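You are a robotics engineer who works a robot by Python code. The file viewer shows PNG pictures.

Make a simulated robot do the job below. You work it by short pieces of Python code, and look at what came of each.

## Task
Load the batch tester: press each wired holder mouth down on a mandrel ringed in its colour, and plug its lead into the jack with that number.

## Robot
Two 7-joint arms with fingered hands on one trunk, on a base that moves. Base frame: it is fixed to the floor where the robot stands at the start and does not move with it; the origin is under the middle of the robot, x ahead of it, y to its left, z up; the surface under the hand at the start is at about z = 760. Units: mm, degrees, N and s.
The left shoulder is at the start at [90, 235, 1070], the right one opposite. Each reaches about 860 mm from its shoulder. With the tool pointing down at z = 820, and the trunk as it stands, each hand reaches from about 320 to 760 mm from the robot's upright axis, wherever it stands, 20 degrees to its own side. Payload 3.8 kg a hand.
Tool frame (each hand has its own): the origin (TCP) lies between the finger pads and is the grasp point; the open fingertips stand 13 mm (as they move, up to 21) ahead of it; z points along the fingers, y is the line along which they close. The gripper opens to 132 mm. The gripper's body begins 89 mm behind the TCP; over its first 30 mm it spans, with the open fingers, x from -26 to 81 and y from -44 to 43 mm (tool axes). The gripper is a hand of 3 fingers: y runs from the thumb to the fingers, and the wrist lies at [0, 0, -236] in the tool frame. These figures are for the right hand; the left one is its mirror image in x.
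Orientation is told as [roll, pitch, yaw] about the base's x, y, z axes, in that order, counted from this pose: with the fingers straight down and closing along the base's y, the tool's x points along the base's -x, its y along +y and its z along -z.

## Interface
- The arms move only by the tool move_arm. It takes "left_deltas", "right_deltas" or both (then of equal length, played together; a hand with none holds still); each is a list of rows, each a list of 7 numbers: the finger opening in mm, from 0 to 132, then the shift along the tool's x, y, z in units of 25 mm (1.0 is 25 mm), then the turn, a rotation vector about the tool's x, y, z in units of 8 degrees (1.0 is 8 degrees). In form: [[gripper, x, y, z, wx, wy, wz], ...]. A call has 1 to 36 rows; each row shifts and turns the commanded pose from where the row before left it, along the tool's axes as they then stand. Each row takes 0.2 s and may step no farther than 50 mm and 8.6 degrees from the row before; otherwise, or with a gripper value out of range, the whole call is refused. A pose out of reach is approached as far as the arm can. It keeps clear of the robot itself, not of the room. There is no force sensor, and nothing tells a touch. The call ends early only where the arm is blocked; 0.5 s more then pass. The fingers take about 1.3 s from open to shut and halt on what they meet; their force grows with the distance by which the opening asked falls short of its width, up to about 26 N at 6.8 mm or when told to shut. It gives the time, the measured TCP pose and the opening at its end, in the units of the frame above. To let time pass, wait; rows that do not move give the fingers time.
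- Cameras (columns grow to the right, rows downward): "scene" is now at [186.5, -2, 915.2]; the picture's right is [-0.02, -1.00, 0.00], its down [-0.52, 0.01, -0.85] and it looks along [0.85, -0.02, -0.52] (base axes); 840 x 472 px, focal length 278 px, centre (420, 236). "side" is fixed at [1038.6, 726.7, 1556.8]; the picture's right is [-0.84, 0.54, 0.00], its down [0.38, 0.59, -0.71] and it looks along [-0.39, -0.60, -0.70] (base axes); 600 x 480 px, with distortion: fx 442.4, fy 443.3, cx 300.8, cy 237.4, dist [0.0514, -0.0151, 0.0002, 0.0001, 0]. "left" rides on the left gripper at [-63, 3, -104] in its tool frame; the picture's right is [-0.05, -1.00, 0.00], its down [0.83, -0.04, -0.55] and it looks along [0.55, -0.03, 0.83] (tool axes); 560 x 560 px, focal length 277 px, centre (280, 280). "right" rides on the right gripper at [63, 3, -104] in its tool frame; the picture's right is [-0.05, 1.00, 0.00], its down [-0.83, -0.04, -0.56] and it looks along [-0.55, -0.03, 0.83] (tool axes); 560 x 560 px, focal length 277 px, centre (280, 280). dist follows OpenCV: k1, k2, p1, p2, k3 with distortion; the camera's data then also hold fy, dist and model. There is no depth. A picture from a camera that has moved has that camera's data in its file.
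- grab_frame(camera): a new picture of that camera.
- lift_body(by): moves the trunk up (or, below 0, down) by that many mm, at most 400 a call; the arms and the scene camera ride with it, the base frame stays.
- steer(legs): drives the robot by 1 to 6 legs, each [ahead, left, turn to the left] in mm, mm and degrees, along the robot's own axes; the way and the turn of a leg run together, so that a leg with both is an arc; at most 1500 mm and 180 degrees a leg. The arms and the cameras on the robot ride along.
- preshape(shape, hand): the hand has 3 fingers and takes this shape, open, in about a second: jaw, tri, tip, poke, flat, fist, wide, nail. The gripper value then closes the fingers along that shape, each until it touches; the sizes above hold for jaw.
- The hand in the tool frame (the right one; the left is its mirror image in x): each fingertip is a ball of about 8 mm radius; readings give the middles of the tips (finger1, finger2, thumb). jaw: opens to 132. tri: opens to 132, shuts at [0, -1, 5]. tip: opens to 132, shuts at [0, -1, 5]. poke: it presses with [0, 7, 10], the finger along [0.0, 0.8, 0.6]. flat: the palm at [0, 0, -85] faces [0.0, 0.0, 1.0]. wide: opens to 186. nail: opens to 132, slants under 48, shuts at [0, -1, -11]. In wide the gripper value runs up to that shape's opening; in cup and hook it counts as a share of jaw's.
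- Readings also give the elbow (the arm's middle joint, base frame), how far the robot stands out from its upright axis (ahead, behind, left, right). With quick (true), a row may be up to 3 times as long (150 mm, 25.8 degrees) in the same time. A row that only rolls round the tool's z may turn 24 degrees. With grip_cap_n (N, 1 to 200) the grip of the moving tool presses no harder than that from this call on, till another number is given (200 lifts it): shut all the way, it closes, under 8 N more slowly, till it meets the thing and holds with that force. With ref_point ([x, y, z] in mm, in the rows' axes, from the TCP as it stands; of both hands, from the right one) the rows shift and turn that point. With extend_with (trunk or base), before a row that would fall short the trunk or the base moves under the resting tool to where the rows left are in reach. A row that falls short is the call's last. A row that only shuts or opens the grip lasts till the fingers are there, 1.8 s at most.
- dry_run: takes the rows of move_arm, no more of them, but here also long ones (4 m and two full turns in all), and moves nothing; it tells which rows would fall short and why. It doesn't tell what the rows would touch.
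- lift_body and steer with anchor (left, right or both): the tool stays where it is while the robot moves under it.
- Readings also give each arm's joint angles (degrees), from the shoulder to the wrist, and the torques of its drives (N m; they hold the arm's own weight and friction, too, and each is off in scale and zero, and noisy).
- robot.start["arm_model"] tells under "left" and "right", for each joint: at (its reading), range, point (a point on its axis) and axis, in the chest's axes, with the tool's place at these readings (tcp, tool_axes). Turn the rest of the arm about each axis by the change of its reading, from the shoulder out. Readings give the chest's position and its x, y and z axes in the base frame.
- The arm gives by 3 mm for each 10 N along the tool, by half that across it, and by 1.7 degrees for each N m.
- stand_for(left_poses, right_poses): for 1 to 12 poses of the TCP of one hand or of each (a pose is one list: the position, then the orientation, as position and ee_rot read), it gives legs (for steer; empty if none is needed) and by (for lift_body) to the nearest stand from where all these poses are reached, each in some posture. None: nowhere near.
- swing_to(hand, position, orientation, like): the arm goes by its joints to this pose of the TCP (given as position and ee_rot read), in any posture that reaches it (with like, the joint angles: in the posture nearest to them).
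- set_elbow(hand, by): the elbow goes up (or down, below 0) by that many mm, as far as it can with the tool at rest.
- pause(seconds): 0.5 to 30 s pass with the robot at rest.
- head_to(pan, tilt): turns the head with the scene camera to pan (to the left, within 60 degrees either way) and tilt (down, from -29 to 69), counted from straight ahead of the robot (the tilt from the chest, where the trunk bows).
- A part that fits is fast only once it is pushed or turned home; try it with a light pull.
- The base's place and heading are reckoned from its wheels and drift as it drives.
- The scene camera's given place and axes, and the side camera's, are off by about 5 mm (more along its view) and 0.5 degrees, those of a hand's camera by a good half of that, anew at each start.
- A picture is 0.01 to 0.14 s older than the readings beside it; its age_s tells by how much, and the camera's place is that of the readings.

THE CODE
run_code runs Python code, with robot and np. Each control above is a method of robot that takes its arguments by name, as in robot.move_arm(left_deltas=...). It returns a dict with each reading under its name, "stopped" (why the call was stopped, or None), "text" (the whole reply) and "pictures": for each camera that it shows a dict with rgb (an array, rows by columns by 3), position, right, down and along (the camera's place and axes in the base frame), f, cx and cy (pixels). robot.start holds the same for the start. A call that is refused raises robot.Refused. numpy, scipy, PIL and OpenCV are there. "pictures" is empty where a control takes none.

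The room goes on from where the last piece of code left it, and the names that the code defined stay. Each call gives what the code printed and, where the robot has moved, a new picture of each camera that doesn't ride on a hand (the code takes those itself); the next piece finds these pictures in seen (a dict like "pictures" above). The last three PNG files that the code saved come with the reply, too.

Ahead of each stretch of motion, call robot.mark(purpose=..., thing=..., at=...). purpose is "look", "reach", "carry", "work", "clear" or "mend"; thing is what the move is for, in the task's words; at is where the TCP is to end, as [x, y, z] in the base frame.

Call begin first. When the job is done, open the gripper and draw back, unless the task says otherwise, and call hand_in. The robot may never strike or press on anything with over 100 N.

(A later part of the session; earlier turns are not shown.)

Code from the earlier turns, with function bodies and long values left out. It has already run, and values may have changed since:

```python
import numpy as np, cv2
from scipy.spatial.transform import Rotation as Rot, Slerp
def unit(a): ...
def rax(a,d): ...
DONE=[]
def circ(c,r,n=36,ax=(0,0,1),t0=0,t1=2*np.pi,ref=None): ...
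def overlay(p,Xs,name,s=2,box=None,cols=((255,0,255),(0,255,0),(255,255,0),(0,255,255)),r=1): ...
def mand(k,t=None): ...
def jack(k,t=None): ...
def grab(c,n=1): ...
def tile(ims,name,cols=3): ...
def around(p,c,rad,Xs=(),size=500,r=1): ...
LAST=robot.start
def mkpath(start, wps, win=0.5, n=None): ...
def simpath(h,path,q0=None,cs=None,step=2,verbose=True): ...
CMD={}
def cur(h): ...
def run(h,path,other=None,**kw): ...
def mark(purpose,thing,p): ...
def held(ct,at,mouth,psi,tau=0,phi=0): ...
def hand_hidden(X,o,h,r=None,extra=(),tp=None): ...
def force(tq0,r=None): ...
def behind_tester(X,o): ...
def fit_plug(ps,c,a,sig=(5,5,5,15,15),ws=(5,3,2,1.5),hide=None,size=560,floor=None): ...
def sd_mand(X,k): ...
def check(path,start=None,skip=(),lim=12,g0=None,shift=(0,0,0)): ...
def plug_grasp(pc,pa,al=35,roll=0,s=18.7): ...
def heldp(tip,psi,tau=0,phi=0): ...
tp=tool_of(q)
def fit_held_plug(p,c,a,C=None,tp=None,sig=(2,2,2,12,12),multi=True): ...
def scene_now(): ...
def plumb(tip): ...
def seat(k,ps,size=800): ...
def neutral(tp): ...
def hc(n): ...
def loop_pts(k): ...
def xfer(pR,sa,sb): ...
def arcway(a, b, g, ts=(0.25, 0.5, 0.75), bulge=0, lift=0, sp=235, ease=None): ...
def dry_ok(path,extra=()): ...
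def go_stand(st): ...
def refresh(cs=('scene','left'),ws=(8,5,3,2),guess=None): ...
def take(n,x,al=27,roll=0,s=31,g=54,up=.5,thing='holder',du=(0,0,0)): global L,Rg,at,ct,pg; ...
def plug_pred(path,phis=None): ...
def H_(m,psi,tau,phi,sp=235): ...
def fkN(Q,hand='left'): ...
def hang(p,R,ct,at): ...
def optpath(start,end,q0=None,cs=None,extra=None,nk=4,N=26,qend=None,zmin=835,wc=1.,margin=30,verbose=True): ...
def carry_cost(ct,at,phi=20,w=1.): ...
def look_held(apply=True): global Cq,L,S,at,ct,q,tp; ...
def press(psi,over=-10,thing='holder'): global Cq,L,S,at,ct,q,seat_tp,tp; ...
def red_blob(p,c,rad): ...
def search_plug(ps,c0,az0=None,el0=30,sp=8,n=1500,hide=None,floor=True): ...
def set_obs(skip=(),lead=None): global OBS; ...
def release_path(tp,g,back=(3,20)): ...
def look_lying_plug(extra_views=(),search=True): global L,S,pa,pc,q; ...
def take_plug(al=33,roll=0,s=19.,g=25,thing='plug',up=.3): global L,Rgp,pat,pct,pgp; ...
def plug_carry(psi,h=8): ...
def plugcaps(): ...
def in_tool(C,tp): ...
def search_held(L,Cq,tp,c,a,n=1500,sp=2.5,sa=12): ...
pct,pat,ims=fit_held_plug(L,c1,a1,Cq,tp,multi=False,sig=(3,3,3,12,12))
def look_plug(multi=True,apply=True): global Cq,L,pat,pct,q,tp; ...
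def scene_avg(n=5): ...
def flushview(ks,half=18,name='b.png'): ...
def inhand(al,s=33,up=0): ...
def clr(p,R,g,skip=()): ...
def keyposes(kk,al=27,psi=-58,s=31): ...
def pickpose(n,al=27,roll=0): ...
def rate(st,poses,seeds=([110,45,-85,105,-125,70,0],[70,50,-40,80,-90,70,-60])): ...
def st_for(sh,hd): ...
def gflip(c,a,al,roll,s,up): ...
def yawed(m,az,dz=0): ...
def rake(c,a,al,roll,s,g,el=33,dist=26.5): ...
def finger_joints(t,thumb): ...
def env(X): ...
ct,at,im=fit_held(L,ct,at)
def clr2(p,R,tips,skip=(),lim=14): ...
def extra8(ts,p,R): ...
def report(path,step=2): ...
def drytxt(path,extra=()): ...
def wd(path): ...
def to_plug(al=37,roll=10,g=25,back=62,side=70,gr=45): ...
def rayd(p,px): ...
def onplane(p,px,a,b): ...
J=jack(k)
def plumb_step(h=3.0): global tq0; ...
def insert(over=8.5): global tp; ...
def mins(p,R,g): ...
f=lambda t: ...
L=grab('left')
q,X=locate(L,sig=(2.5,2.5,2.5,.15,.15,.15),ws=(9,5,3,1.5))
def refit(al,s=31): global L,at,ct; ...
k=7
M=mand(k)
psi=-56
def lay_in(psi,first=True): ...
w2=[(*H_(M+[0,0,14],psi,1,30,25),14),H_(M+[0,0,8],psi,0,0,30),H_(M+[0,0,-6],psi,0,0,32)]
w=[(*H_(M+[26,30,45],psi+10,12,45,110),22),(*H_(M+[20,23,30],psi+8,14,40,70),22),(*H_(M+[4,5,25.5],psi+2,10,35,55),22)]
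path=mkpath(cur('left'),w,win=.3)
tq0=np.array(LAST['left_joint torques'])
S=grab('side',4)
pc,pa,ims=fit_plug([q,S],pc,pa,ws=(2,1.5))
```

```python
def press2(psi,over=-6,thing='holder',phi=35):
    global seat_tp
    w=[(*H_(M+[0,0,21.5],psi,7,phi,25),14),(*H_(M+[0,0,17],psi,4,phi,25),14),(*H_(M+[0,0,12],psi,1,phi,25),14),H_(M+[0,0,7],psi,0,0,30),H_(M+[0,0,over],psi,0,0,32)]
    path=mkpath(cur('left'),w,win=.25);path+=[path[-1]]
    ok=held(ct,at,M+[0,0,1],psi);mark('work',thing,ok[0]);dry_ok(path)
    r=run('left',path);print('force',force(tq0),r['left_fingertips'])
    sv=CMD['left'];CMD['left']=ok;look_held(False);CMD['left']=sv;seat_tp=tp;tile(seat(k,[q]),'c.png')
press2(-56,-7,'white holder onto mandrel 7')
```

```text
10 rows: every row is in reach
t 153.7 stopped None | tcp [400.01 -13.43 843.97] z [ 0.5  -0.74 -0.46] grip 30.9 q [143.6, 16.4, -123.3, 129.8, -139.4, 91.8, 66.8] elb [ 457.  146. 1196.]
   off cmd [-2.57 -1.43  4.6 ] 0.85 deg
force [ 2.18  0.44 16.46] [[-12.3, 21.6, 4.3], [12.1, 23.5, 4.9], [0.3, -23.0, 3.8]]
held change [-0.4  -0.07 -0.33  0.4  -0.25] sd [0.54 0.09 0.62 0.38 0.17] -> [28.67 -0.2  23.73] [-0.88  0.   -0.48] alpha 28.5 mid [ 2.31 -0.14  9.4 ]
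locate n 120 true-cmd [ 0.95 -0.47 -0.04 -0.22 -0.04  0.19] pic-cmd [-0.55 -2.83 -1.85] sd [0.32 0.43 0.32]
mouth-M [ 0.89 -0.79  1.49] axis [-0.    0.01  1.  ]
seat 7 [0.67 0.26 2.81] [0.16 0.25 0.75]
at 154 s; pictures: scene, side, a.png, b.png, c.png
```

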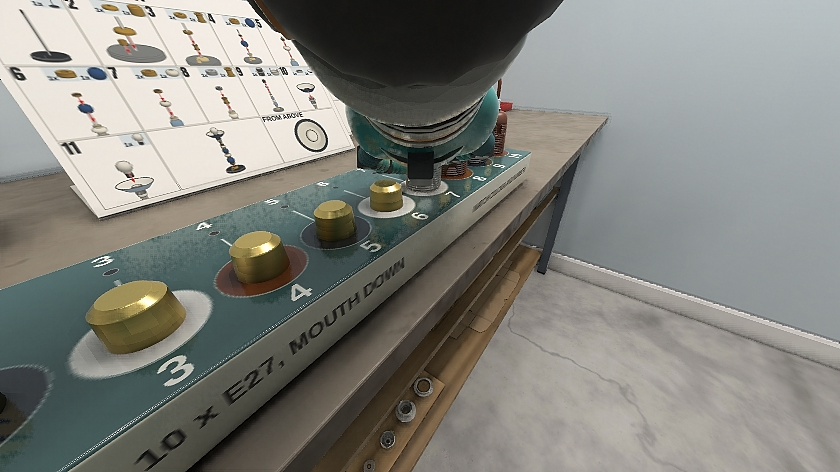

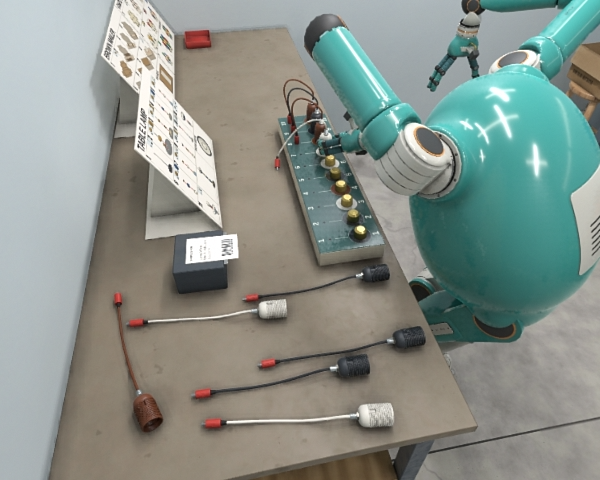

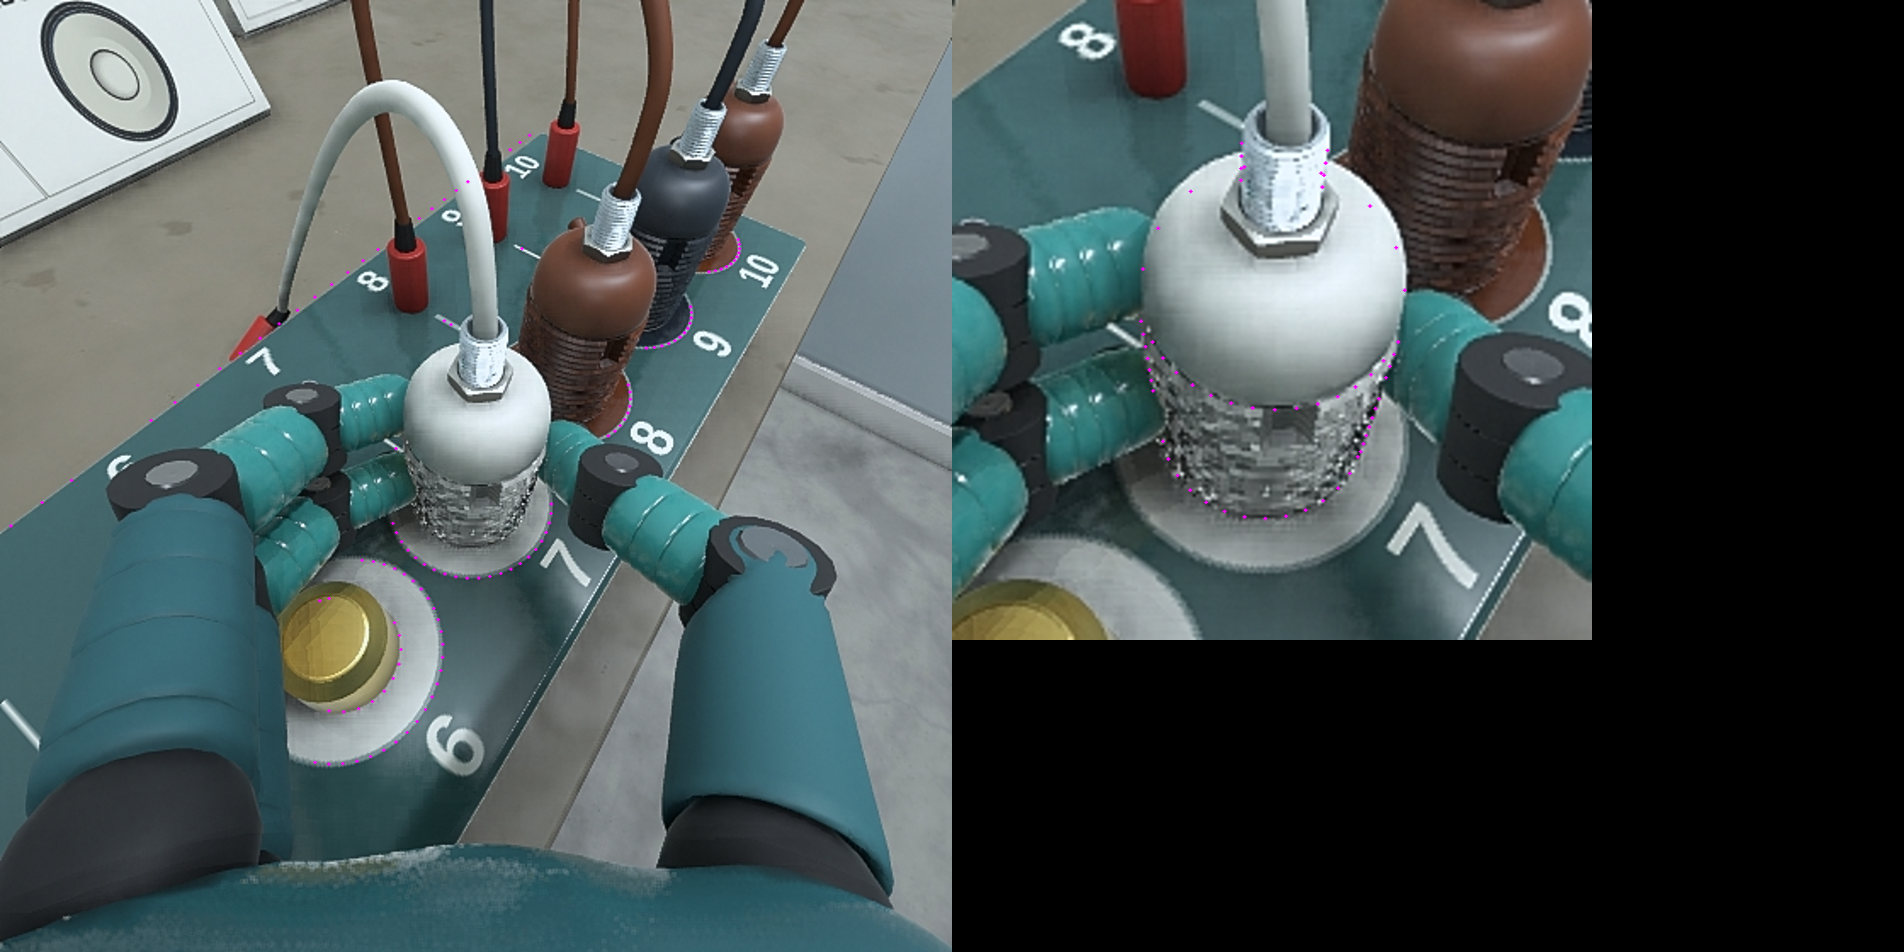

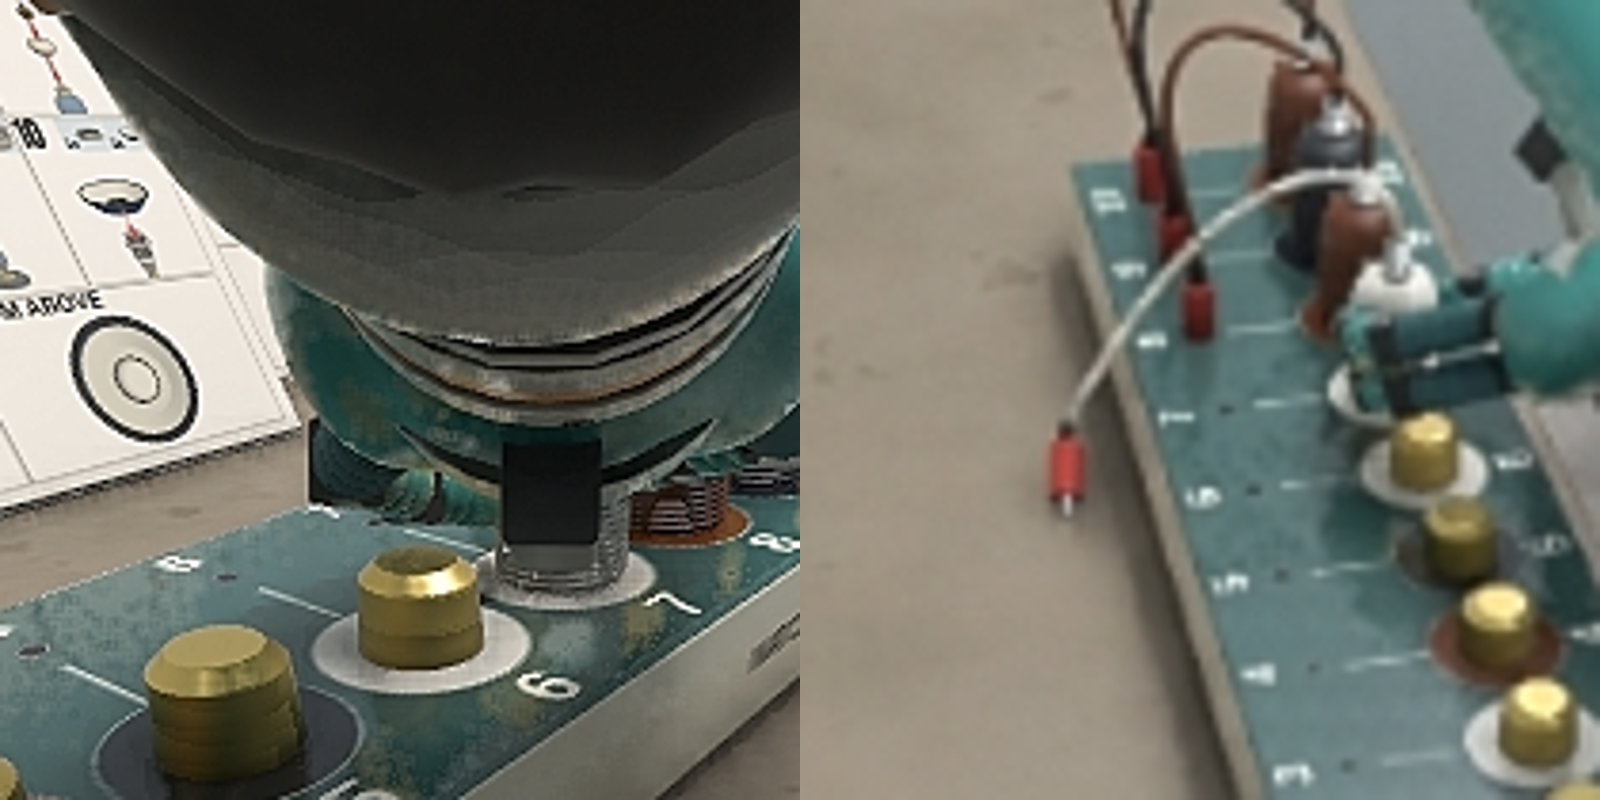

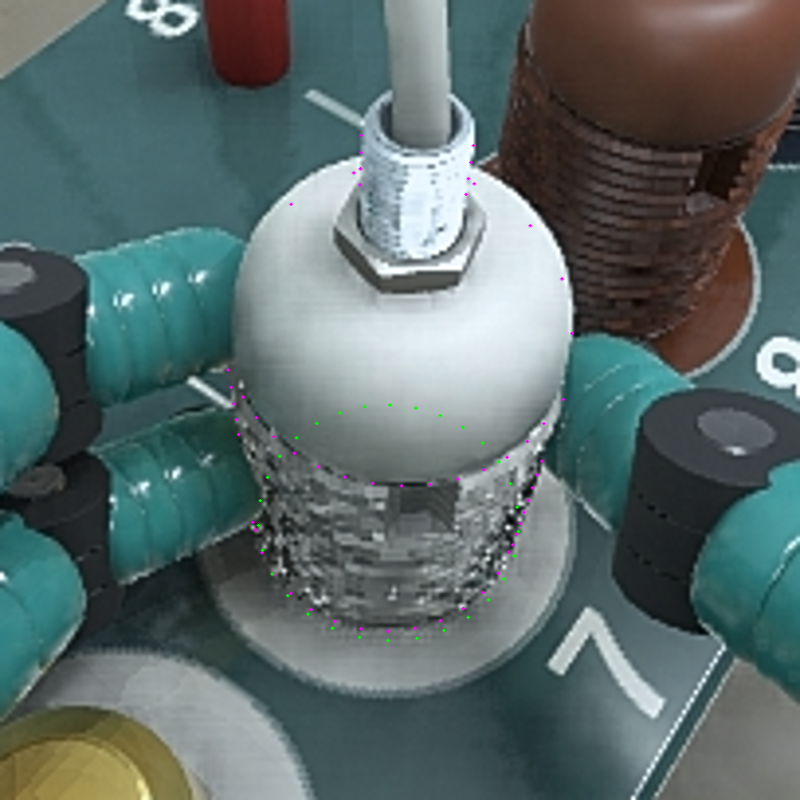

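```python
DONE.append(7);q_seat=q;S=grab('side',4)
def find_plug(c0):
    global pc,pa
    hid=[lambda X:behind_tester(X,q_seat['position'])|hand_hidden(X,q_seat['position'],'left',tp=seat_tp),None]
    pc,pa=search_plug([q_seat,S],np.array(c0,float),-100,35,7,1200,hide=hid);pc,pa,ims=fit_plug([q_seat,S],pc,pa,ws=(2,1.5),hide=hid,floor=True);tile(ims,'b.png')
find_plug([551,-38,776])
path1,whole,pgp,Rgp=to_plug(36,13,24);print(wd(whole),drytxt(path1+whole,[(pgp-30*Rgp[:,2],Rgp,25),(pgp,Rgp,25)]));print(clr(pgp,Rgp,23))
```

```text
[(np.float64(27.3), [547.0, -37.0, 775.0, -109.0, 36.0]), (np.float64(27.3), [547.0, -37.0, 775.0, -109.0, 37.0]), (np.float64(27.3), [548.0, -37.0, 775.0, -108.0, 36.0])]
plug mid [548.75 -37.85 772.54] axis [-0.14 -0.84  0.52] az -99 el 31 tip [551.66 -19.79 761.42] sd [0.46 0.39 0.46 1.51 3.16]
hand clearance {'m6': (8.8, 0, [21, 38, -22]), 'm7': (4.2, 1, [0, -31, 4]), 'lead': (12.6, 15, [0, -21, 4])}
[327, 294, 258, 277, 338, 429, 521, 586] left hand would fall short: row 8, 9, 10, 11 (row 8: joint 1, 4 at its end (1 is at the shoulder); short by 14.0 mm and 6.0 degrees; another posture of the arm reaches the last pose; with extend_with the robot looks for a place from which the rows are in reach)
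{'table': (2.7, [-12, 20, 5]), 'tester': (-3.5, [0, -38, -28]), 'lead': (-3.6, [0, -47, -56])}
at 154 s; pictures: scene, side, b.png
```

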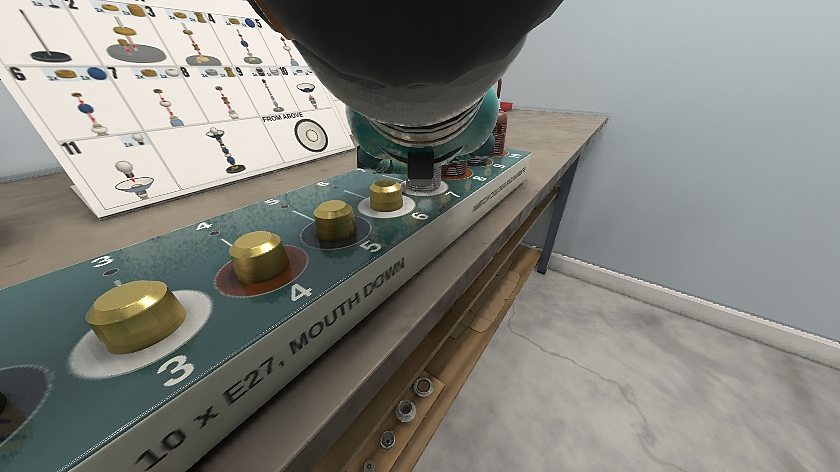

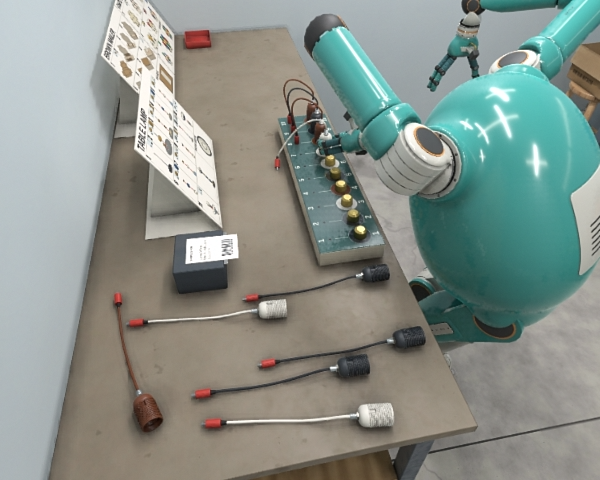

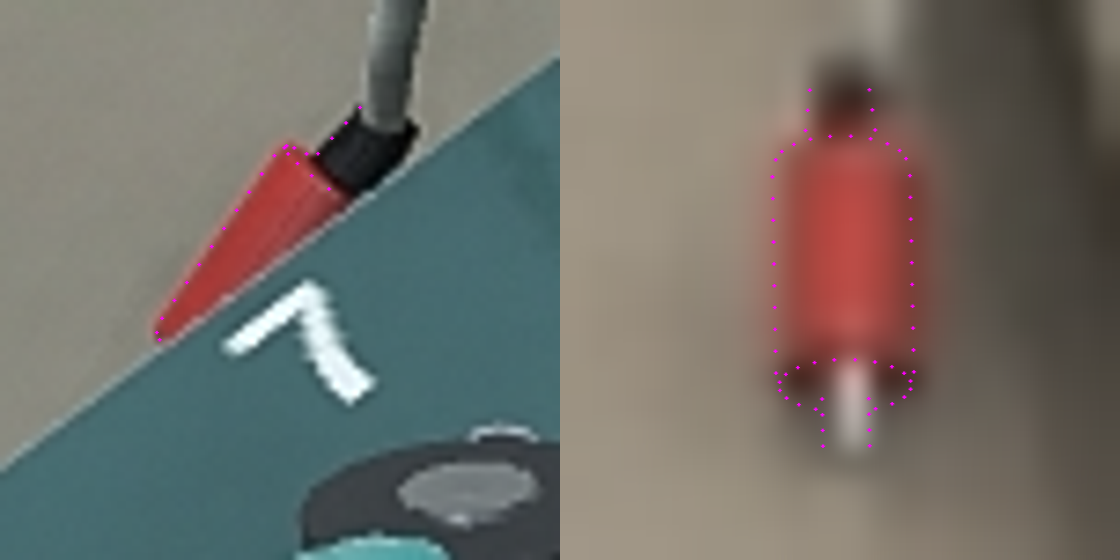

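```python
def to_plug(al=37,roll=10,g=25,back=62,side=42,gr=45,du=0,f1=.2,f2=.55):
    pgp,Rgp=plug_grasp(pc,pa,al,roll,18.5);pgp=pgp+du*Rgp[:,1];pre=pgp-back*Rgp[:,2]
    path1,pn,Rn=release_path(seat_tp,gr);Rm=Slerp([0,1],Rot.from_matrix([Rn,Rgp]));f=lambda t:Rm(t).as_matrix()
    w1=[(pn-8*Rn[:,2]+[0,0,16],f(.02),gr,90),(pn+[4,side,46],f(f1),gr,170)]
    a=w1[-1][0];w2=[(np.array([a[0]*.62+pre[0]*.38,a[1]+14,905]),f(f2),g+6,200),(pre+[-8,42,28],f(.92),g,200),(pre,Rgp,g,130)]
    whole=mkpath((pn,Rn),w1+w2,win=.45)
    set_obs(lead=(k,pc+34*pa));check(whole,start=(pn,Rn),g0=gr,lim=15)
    return path1,whole,pgp,Rgp
def plug_opts(als=(36,),rolls=(13,16,19,22),gs=(23,27),gap=1.3):
    for al in als:
      for roll in rolls:
        for g in gs:
            du=g/2-7.4-gap;p,R=plug_grasp(pc+[0,0,.3],pa,al,roll,18.4);print(al,roll,g,'du %.1f'%du,{k_:v[0] for k_,v in clr(p+du*R[:,1],R,g).items()})
plug_opts()
path1,whole,pgp,Rgp=to_plug(36,18,25,du=3.5);print(wd(whole),drytxt(path1+whole,[(pgp-30*Rgp[:,2],Rgp,25),(pgp,Rgp,25)]));simpath('left',whole)
```

```text
36 13 23 du 2.8 {'table': 2.4, 'tester': -1.6, 'lead': -2.9}
36 13 27 du 4.8 {'table': 1.6, 'tester': -1.0, 'lead': -2.2}
36 16 23 du 2.8 {'table': 1.5, 'tester': 0.6, 'lead': -0.9}
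36 16 27 du 4.8 {'table': 0.5, 'tester': 1.2, 'lead': -1.3}
36 19 23 du 2.8 {'table': 0.6, 'tester': 2.8, 'lead': -0.6}
36 19 27 du 4.8 {'table': -0.5, 'tester': 3.4, 'lead': -0.4}
36 22 23 du 2.8 {'table': -0.2, 'tester': 5.1, 'lead': 1.1}
36 22 27 du 4.8 {'table': -1.5, 'tester': 5.5, 'lead': 1.1}
hand clearance {'m6': (8.8, 0, [21, 38, -22]), 'm7': (4.2, 0, [-12, 31, 5])}
[326, 299, 278, 307, 367, 458, 547, 603] every row is in reach
1 [400.  -7. 861.] [ 147.   20. -122.  133. -138.   89.   65.] e0.0 ('trunk', 'fore', 21) [ 465.  158. 1219.]
3 [406.  21. 887.] [ 155.   32. -122.  142. -136.   73.   54.] e0.0 ('trunk', 'fore', 30) [ 502.  211. 1275.]
5 [430.  35. 898.] [ 157.   51. -124.  141. -129.   54.   26.] e0.0 ('trunk', 'fore', 81) [ 572.  287. 1288.]
7 [460.  41. 903.] [ 156.   63. -123.  133. -102.   42.  -16.] e0.0 ('mand', 'hand', 133) [ 612.  341. 1275.]
9 [499.  25. 892.] [ 144.   65. -114.  116.  -74.   50.  -59.] e0.0 ('mand', 'hand', 132) [ 639.  338. 1232.]
11 [541.  -1. 874.] [ 134.   59. -108.   92.  -58.   66.  -89.] e0.0 ('mand', 'hand', 142) [ 640.  294. 1190.]
13 [563. -35. 851.] [ 127.   46. -105.   67.  -53.   79. -106.] e0.0 ('tester', 'cam', 132) [ 614.  234. 1149.]
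15 [567. -53. 839.] [ 124.   39. -104.   54.  -52.   84. -112.] e0.0 ('tester', 'cam', 119) [ 593.  205. 1127.]
at 154 s; pictures: scene, side
```

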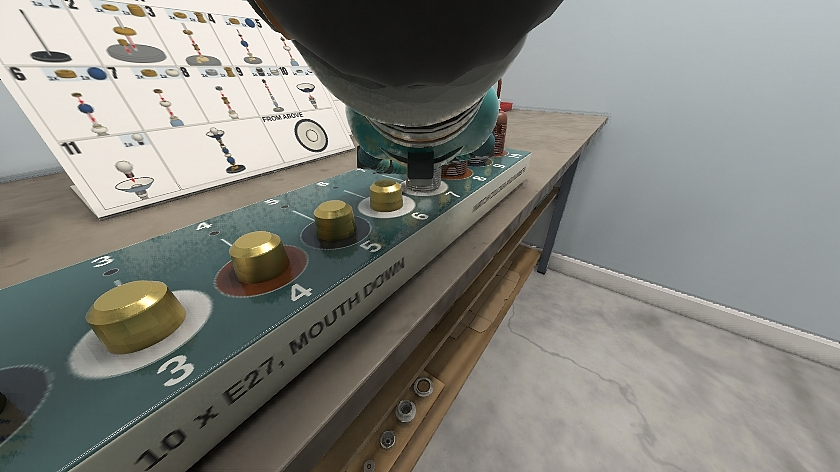

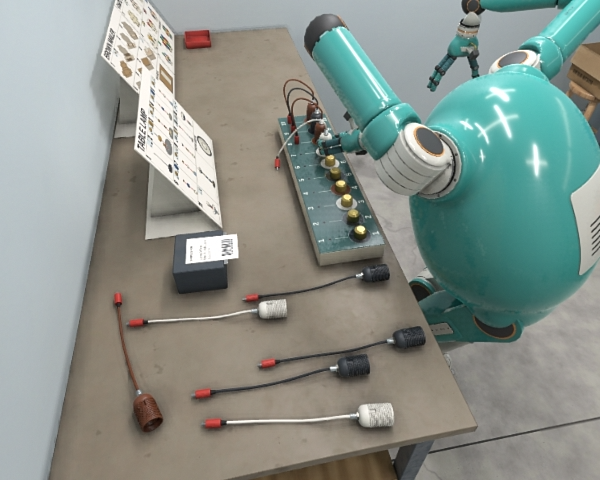

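```python
mark('clear','white holder on mandrel 7',path1[-1][0]);run('left',path1)
mark('reach','plug of holder 7',pgp);r=run('left',whole);look_lying_plug([q_seat] if False else [S]);set_obs(lead=(k,pc+35*pa));plug_opts(rolls=(16,19,22),gs=(21,24))
Cq=scene_avg();tile([around(Cq,mand(8)+[0,0,30],75,[np.concatenate([circ(mand(kk)+[0,0,42.5],18.9,24)[0] for kk in (7,8,9,10)])],1000)],'b.png')
```

```text
t 155.3 stopped None | tcp [400.88 -12.04 845.57] z [ 0.49 -0.73 -0.47] grip 44.4 q [144.0, 17.1, -122.8, 130.5, -139.0, 91.0, 66.3] elb [ 461.  148. 1200.]
   off cmd [-1.7  -0.04 -1.76] 0.08 deg
t 158.9 stopped None | tcp [562.91 -52.3  836.97] z [-0.23  0.14 -0.96] grip 23.8 q [124.4, 39.4, -104.8, 55.0, -51.1, 83.9, -111.6] elb [ 593.  207. 1127.]
   off cmd [-3.66  0.68 -1.72] 0.34 deg
locate n 172 true-cmd [-1.47  0.6  -0.16  0.12  0.08  0.07] pic-cmd [ 0.35  0.41 -2.29] sd [0.46 0.54 0.41]
[(np.float64(43.8), [548.0, -39.0, 774.0, -100.0, 33.0]), (np.float64(43.8), [548.0, -39.0, 774.0, -100.0, 33.0]), (np.float64(42.9), [549.0, -38.0, 775.0, -97.0, 39.0])]
plug mid [548.03 -38.02 772.56] axis [-0.16 -0.82  0.54] az -101 el 33 tip [551.45 -20.41 760.9 ] sd [0.16 0.39 0.62 1.24 0.87]
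36 16 21 du 1.8 {'table': 2.5, 'tester': 0.0, 'lead': 1.3}
36 16 24 du 3.3 {'table': 1.9, 'tester': 0.4, 'lead': 1.4}
36 19 21 du 1.8 {'table': 1.8, 'tester': 2.3, 'lead': 2.1}
36 19 24 du 3.3 {'table': 1.0, 'tester': 2.7, 'lead': 2.2}
36 22 21 du 1.8 {'table': 1.0, 'tester': 4.3, 'lead': 3.1}
36 22 24 du 3.3 {'table': 0.1, 'tester': 4.6, 'lead': 3.3}
at 159 s; pictures: scene, side, a.png, b.png
```

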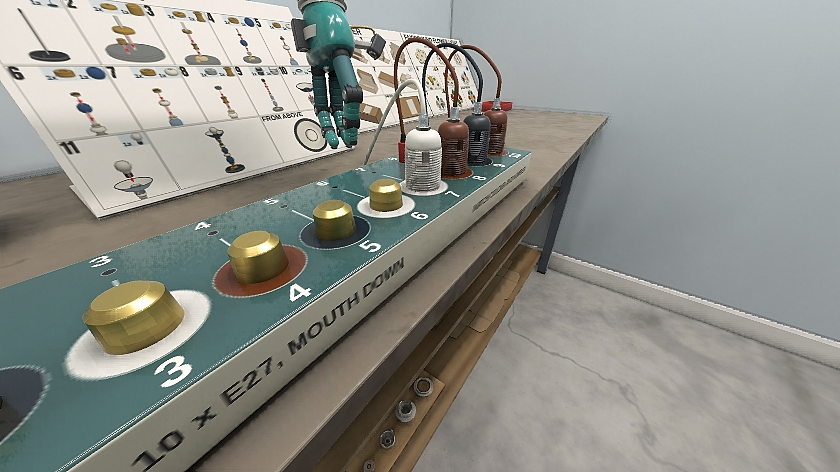

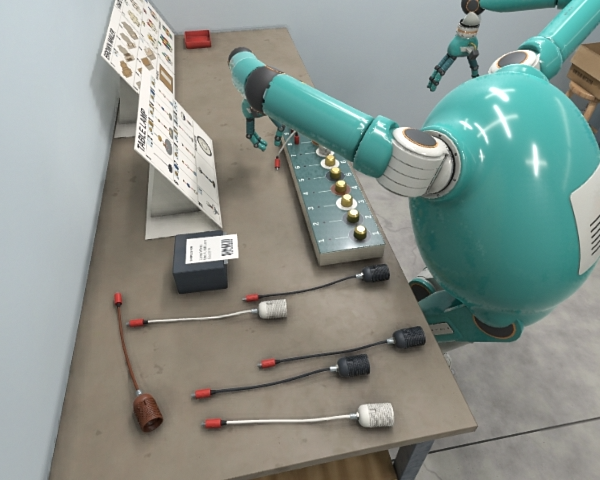

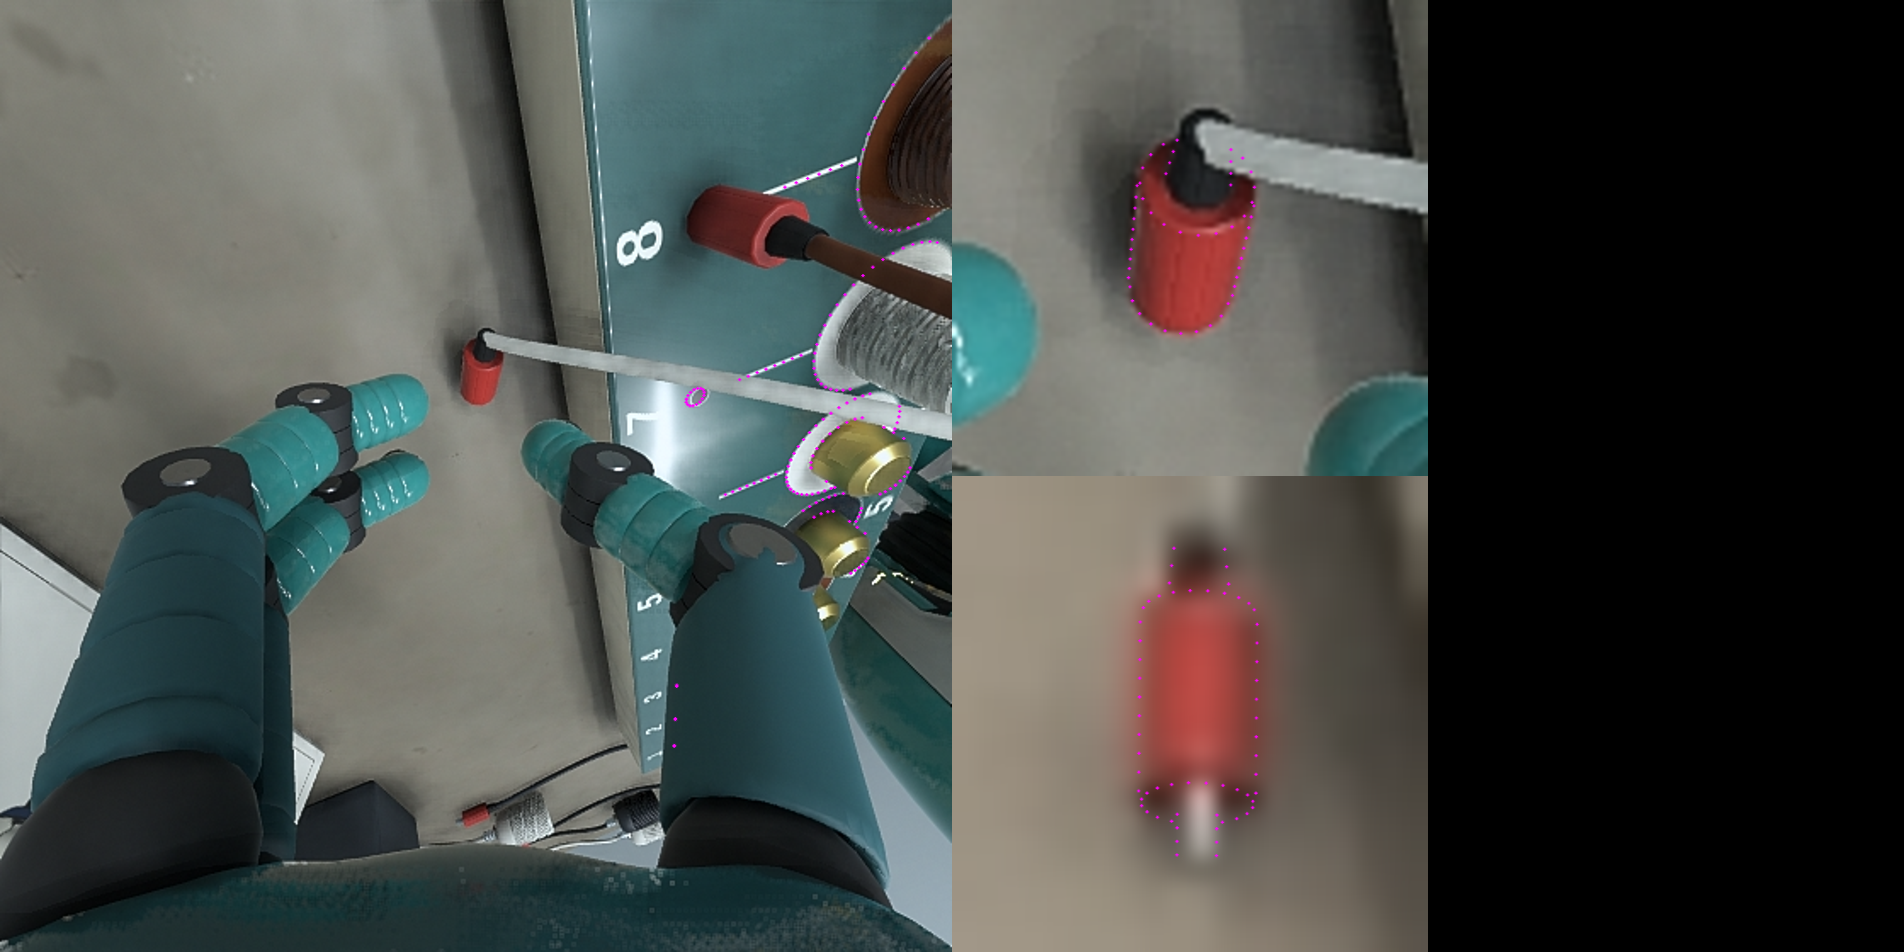

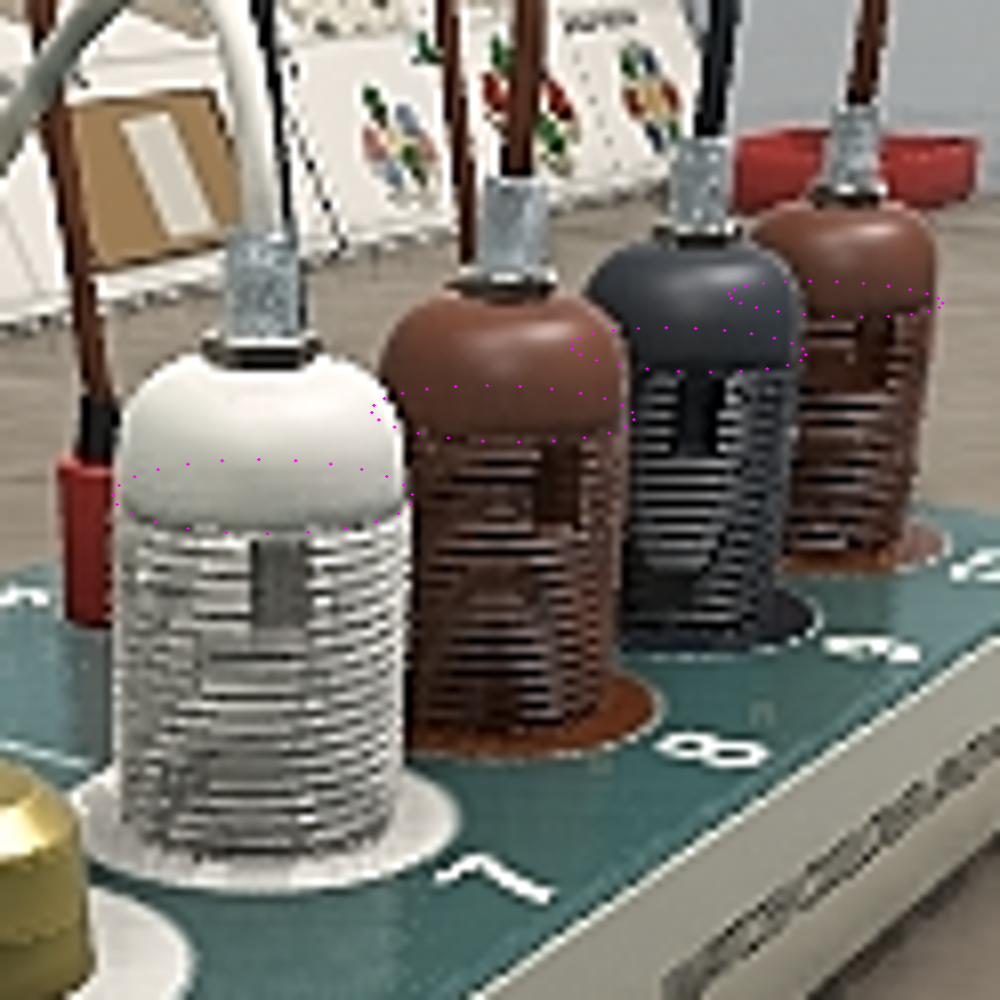

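```python
def take_plug(al=33,roll=0,s=19.,g=25,thing='plug',up=.3,du=0):
    global pgp,Rgp,pct,pat,L
    p_,Rgp=plug_grasp(pc+[0,0,up],pa,al,roll,s);pgp=p_+du*Rgp[:,1];set_obs(lead=(k,pc+34*pa))
    path=mkpath(cur('left'),[(pgp-26*Rgp[:,2],Rgp,g,110),(pgp,Rgp,g,60)],win=.4);check(path)
    path+=[(pgp,Rgp,g),(pgp,Rgp,0)];dry_ok(path);mark('reach',thing,pgp)
    r=run('left',path);print(r['left_fingertips']);L=grab('left')
    pct,pat,ims=fit_held_plug(L,Rgp.T@(pc-p_),Rgp.T@pa);tile([overlay(L,[],None,1.43)]+ims,'a.png')
take_plug(36,19,18.3,20.8,thing='plug of holder 7',up=.6,du=1.5)
```

```text
hand clearance {'lead': (1.3, 5, [-11, -41, -40]), 'tester': (2.3, 5, [0, -37, -28]), 'table': (2.1, 5, [-12, 19, 5])}
8 rows: every row is in reach
t 161.5 stopped None | tcp [548.02 -45.39 780.87] z [-0.24  0.12 -0.96] grip 10.7 q [119.1, 39.2, -105.6, 59.9, -53.2, 75.4, -112.4] elb [ 599.  207. 1104.]
   off cmd [-1.64 -1.89  0.71] 0.27 deg
[[-12.2, 8.6, 3.5], [11.8, 10.5, 5.4], [-0.2, -12.0, 2.0]]
plug in hand [12.28 -0.82 18.65] [-0.64  0.09 -0.76] alpha 49.4 s=18.7 at [0.22 0.84 4.45] sd [0.97 0.67 1.42 3.72 3.29]
at 161 s; pictures: scene, side, a.png
```

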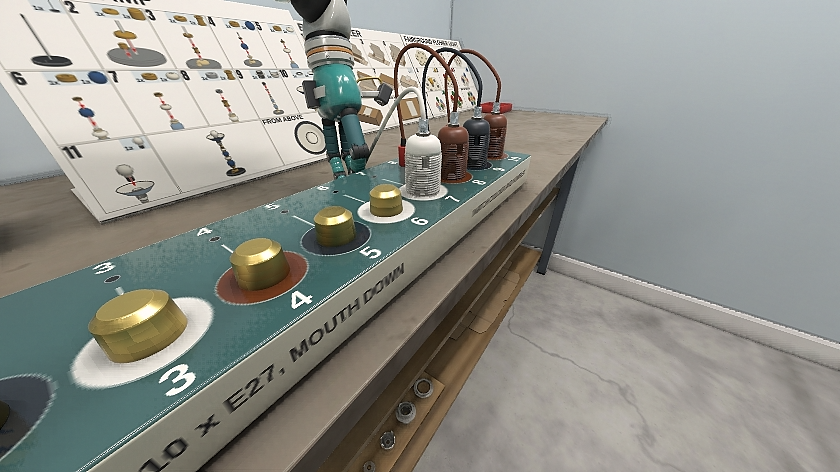

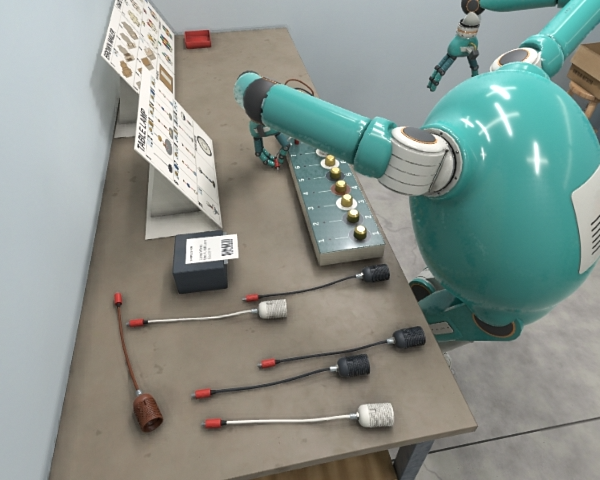

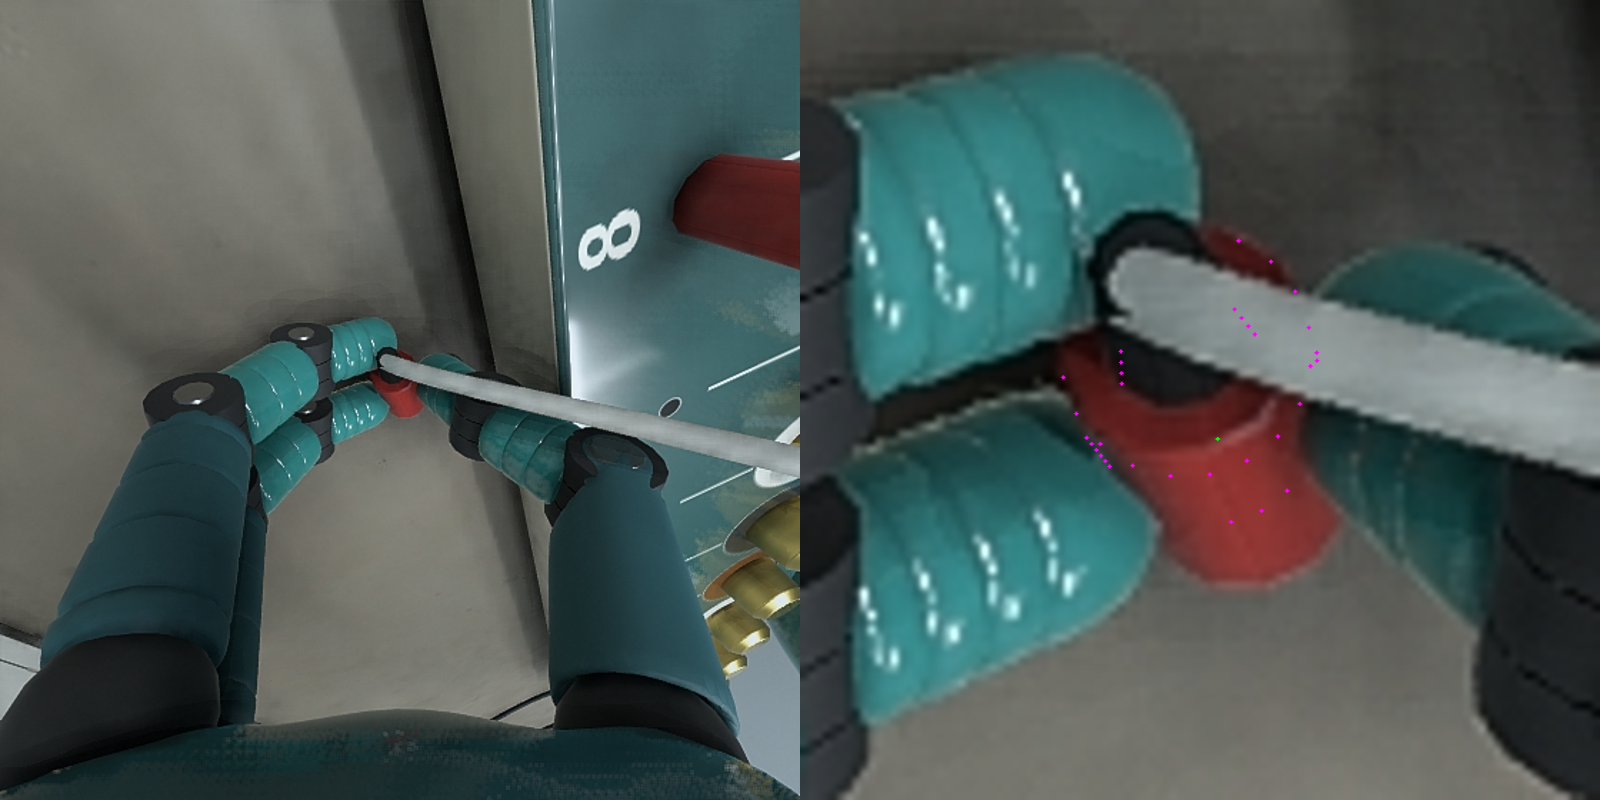

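```python
L=grab('left',3)
def whiteless(p):
    p=dict(p);f=p['rgb'].astype(int);m=(f.min(2)>135)&((f.max(2)-f.min(2))<22);m=cv2.dilate(m.astype(np.uint8),np.ones((3,3),np.uint8))>0;p['mask']=m;return p
pct,pat,ims=fit_held_plug(L,np.array([16.,-3.8,14.8]),unit([-.79,.2,-.57]),multi=False,sig=(1.5,1.5,1.5,6,6));tile(ims,'a.png');print(pgp+Rgp@(pct-8.4*pat))
```

```text
plug in hand [15.44 -3.38 15.87] [-0.77  0.2  -0.61] alpha 37.7 s=18.7 at [1.11 0.28 4.43] sd [0.68 0.18 1.05 1.01 0.9 ]
[548.25 -18.83 761.88]
at 161 s; pictures: a.png
```

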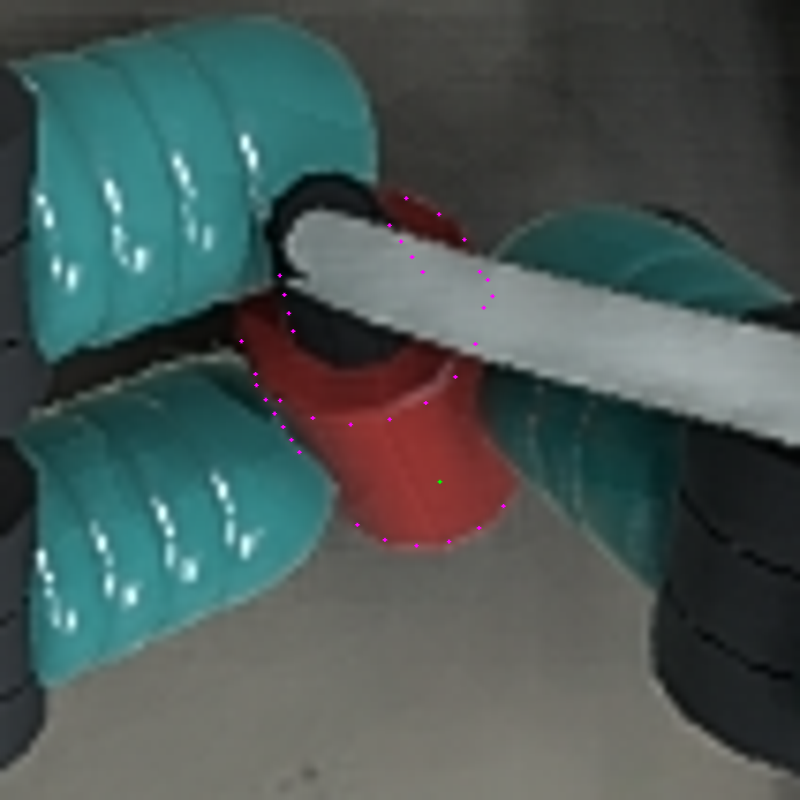

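```python
def go_jack(psi=-102,settle=3.5):
    global J,pct,pat
    J=jack(k);set_obs();sv=(pct.copy(),pat.copy())
    Rs=rax([0,1,0],-settle);piv=pct+18*pat;pat=Rs@pat;pct=piv-18*pat   # the plug settles a little in the pinch
    path=plug_carry(psi,6.5);print(wd(path),'alpha',np.degrees(np.arcsin(-pat[2])));dry_ok(path,[(*heldp(J-[0,0,17],psi),0)])
    mark('carry','plug of holder %d to jack %d'%(k,k),path[-1][0]);r=run('left',path);print(r['left_fingertips']);look_plug()
go_jack(-103)
```

```text
hand clearance {'table': (4.6, 0, [-12, 14, 5]), 'tester': (4.5, 12, [12, 14, 5])}
tip [[548.0, -21.0, 764.0], [550.0, -24.0, 793.0], [533.0, -23.0, 819.0], [512.0, -22.0, 828.0], [492.0, -21.0, 831.0], [482.0, -18.0, 818.0]]
[591, 562, 492, 421, 366, 351] alpha 41.10047165852911
12 rows: every row is in reach
t 164.2 stopped None | tcp [480.83 -16.7  845.97] z [-0.17 -0.74 -0.66] grip 8.1 q [114.6, 73.2, -100.2, 128.4, -143.3, 30.9, -40.4] elb [ 683.  375. 1123.]
   off cmd [-0.51 -1.3  -0.69] 0.19 deg
[[-12.2, 8.6, 3.5], [11.8, 10.5, 5.4], [0.1, -10.8, 3.3]]
locate n 187 true-cmd [ 1.8  -0.34  1.    0.05  0.03 -0.17] pic-cmd [ 1.16 -2.82  1.36] sd [0.34 0.3  0.19]
[np.float64(31.8), np.float64(31.8), np.float64(31.8), np.float64(31.6), np.float64(31.6)]
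plug in hand [15.65 -3.54 17.11] [-0.74  0.26 -0.62] alpha 38.2 s=18.7 at [1.82 1.4  5.54] sd [0.22 0.22 0.35 0.8  1.04]
plug in hand [15.75 -3.03 17.23] [-0.74  0.24 -0.62] alpha 38.6 s=18.7 at [1.85 1.5  5.57] sd [0.22 0.21 0.35 0.83 1.02]
tip-J [2.15 0.14 6.5 ] axis [ 0.03 -0.05  1.  ]
at 164 s; pictures: scene, side, a.png
```

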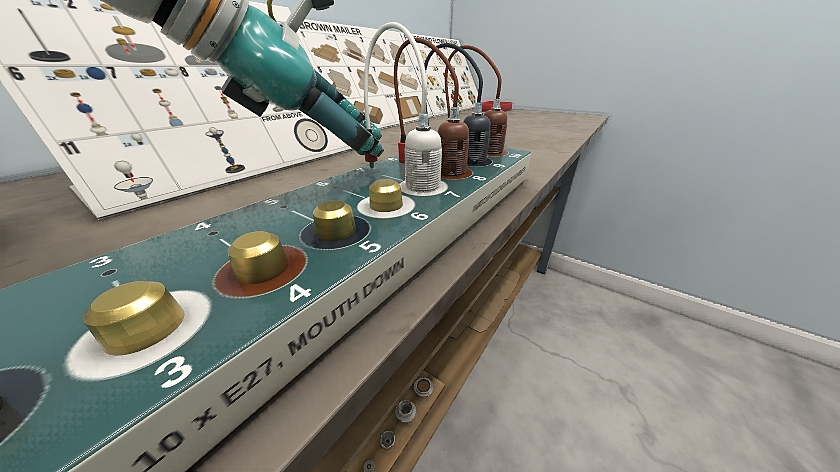

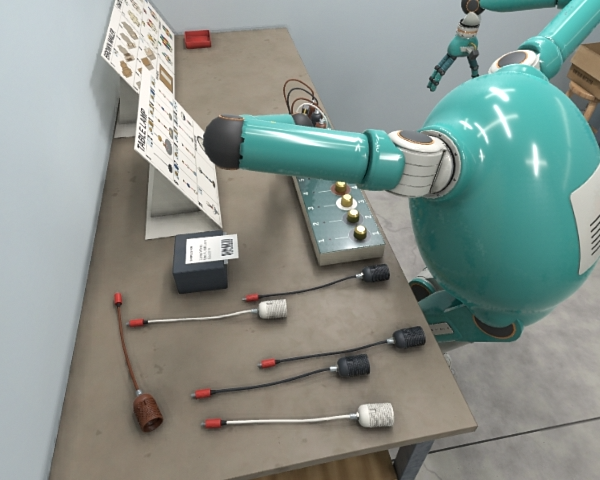

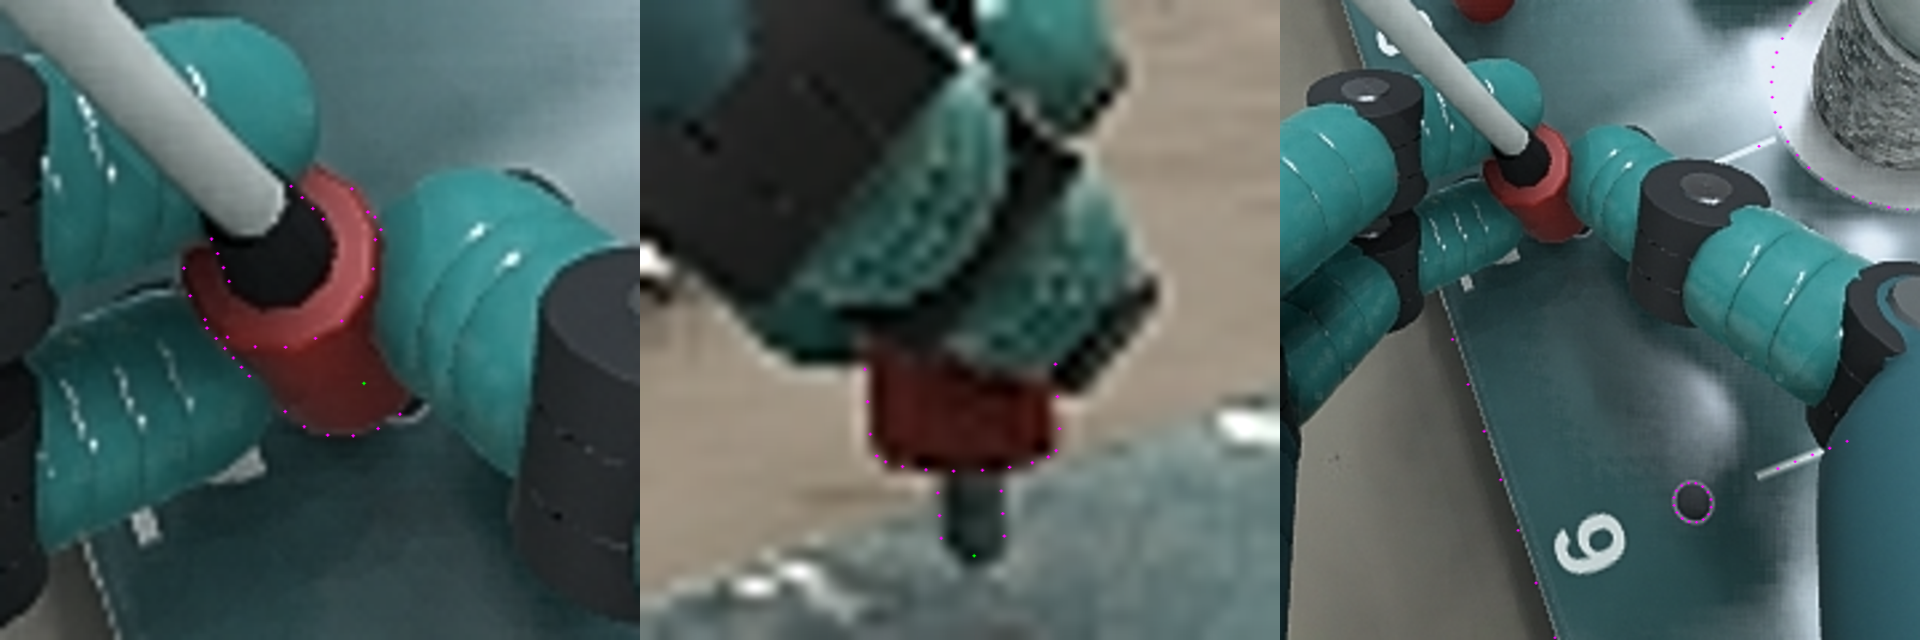

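```python
plumb_step(3.2)
```

```text
t 165.1 stopped None | tcp [477.79 -15.71 842.87] z [-0.15 -0.77 -0.62] grip 8.1 q [109.9, 73.1, -97.0, 130.1, -151.6, 33.6, -37.3] elb [ 686.  378. 1108.]
   off cmd [-2.25 -1.47 -1.31] 0.18 deg
[[-12.2, 8.6, 3.5], [11.8, 10.5, 5.4], [0.1, -10.8, 3.3]]
locate n 188 true-cmd [-0.2  -0.54 -0.29  0.06  0.05 -0.25] pic-cmd [-1.94 -2.01 -0.71] sd [0.32 0.28 0.17]
plug in hand [15.39 -3.49 16.8 ] [-0.74  0.27 -0.62] alpha 38.3 s=18.7 at [1.59 1.48 5.21] sd [0.24 0.29 0.4  0.84 1.34]
tip-J [-0.93 -0.11  3.33] axis [ 0.02 -0.01  1.  ]
at 165 s; pictures: scene, side, a.png
```

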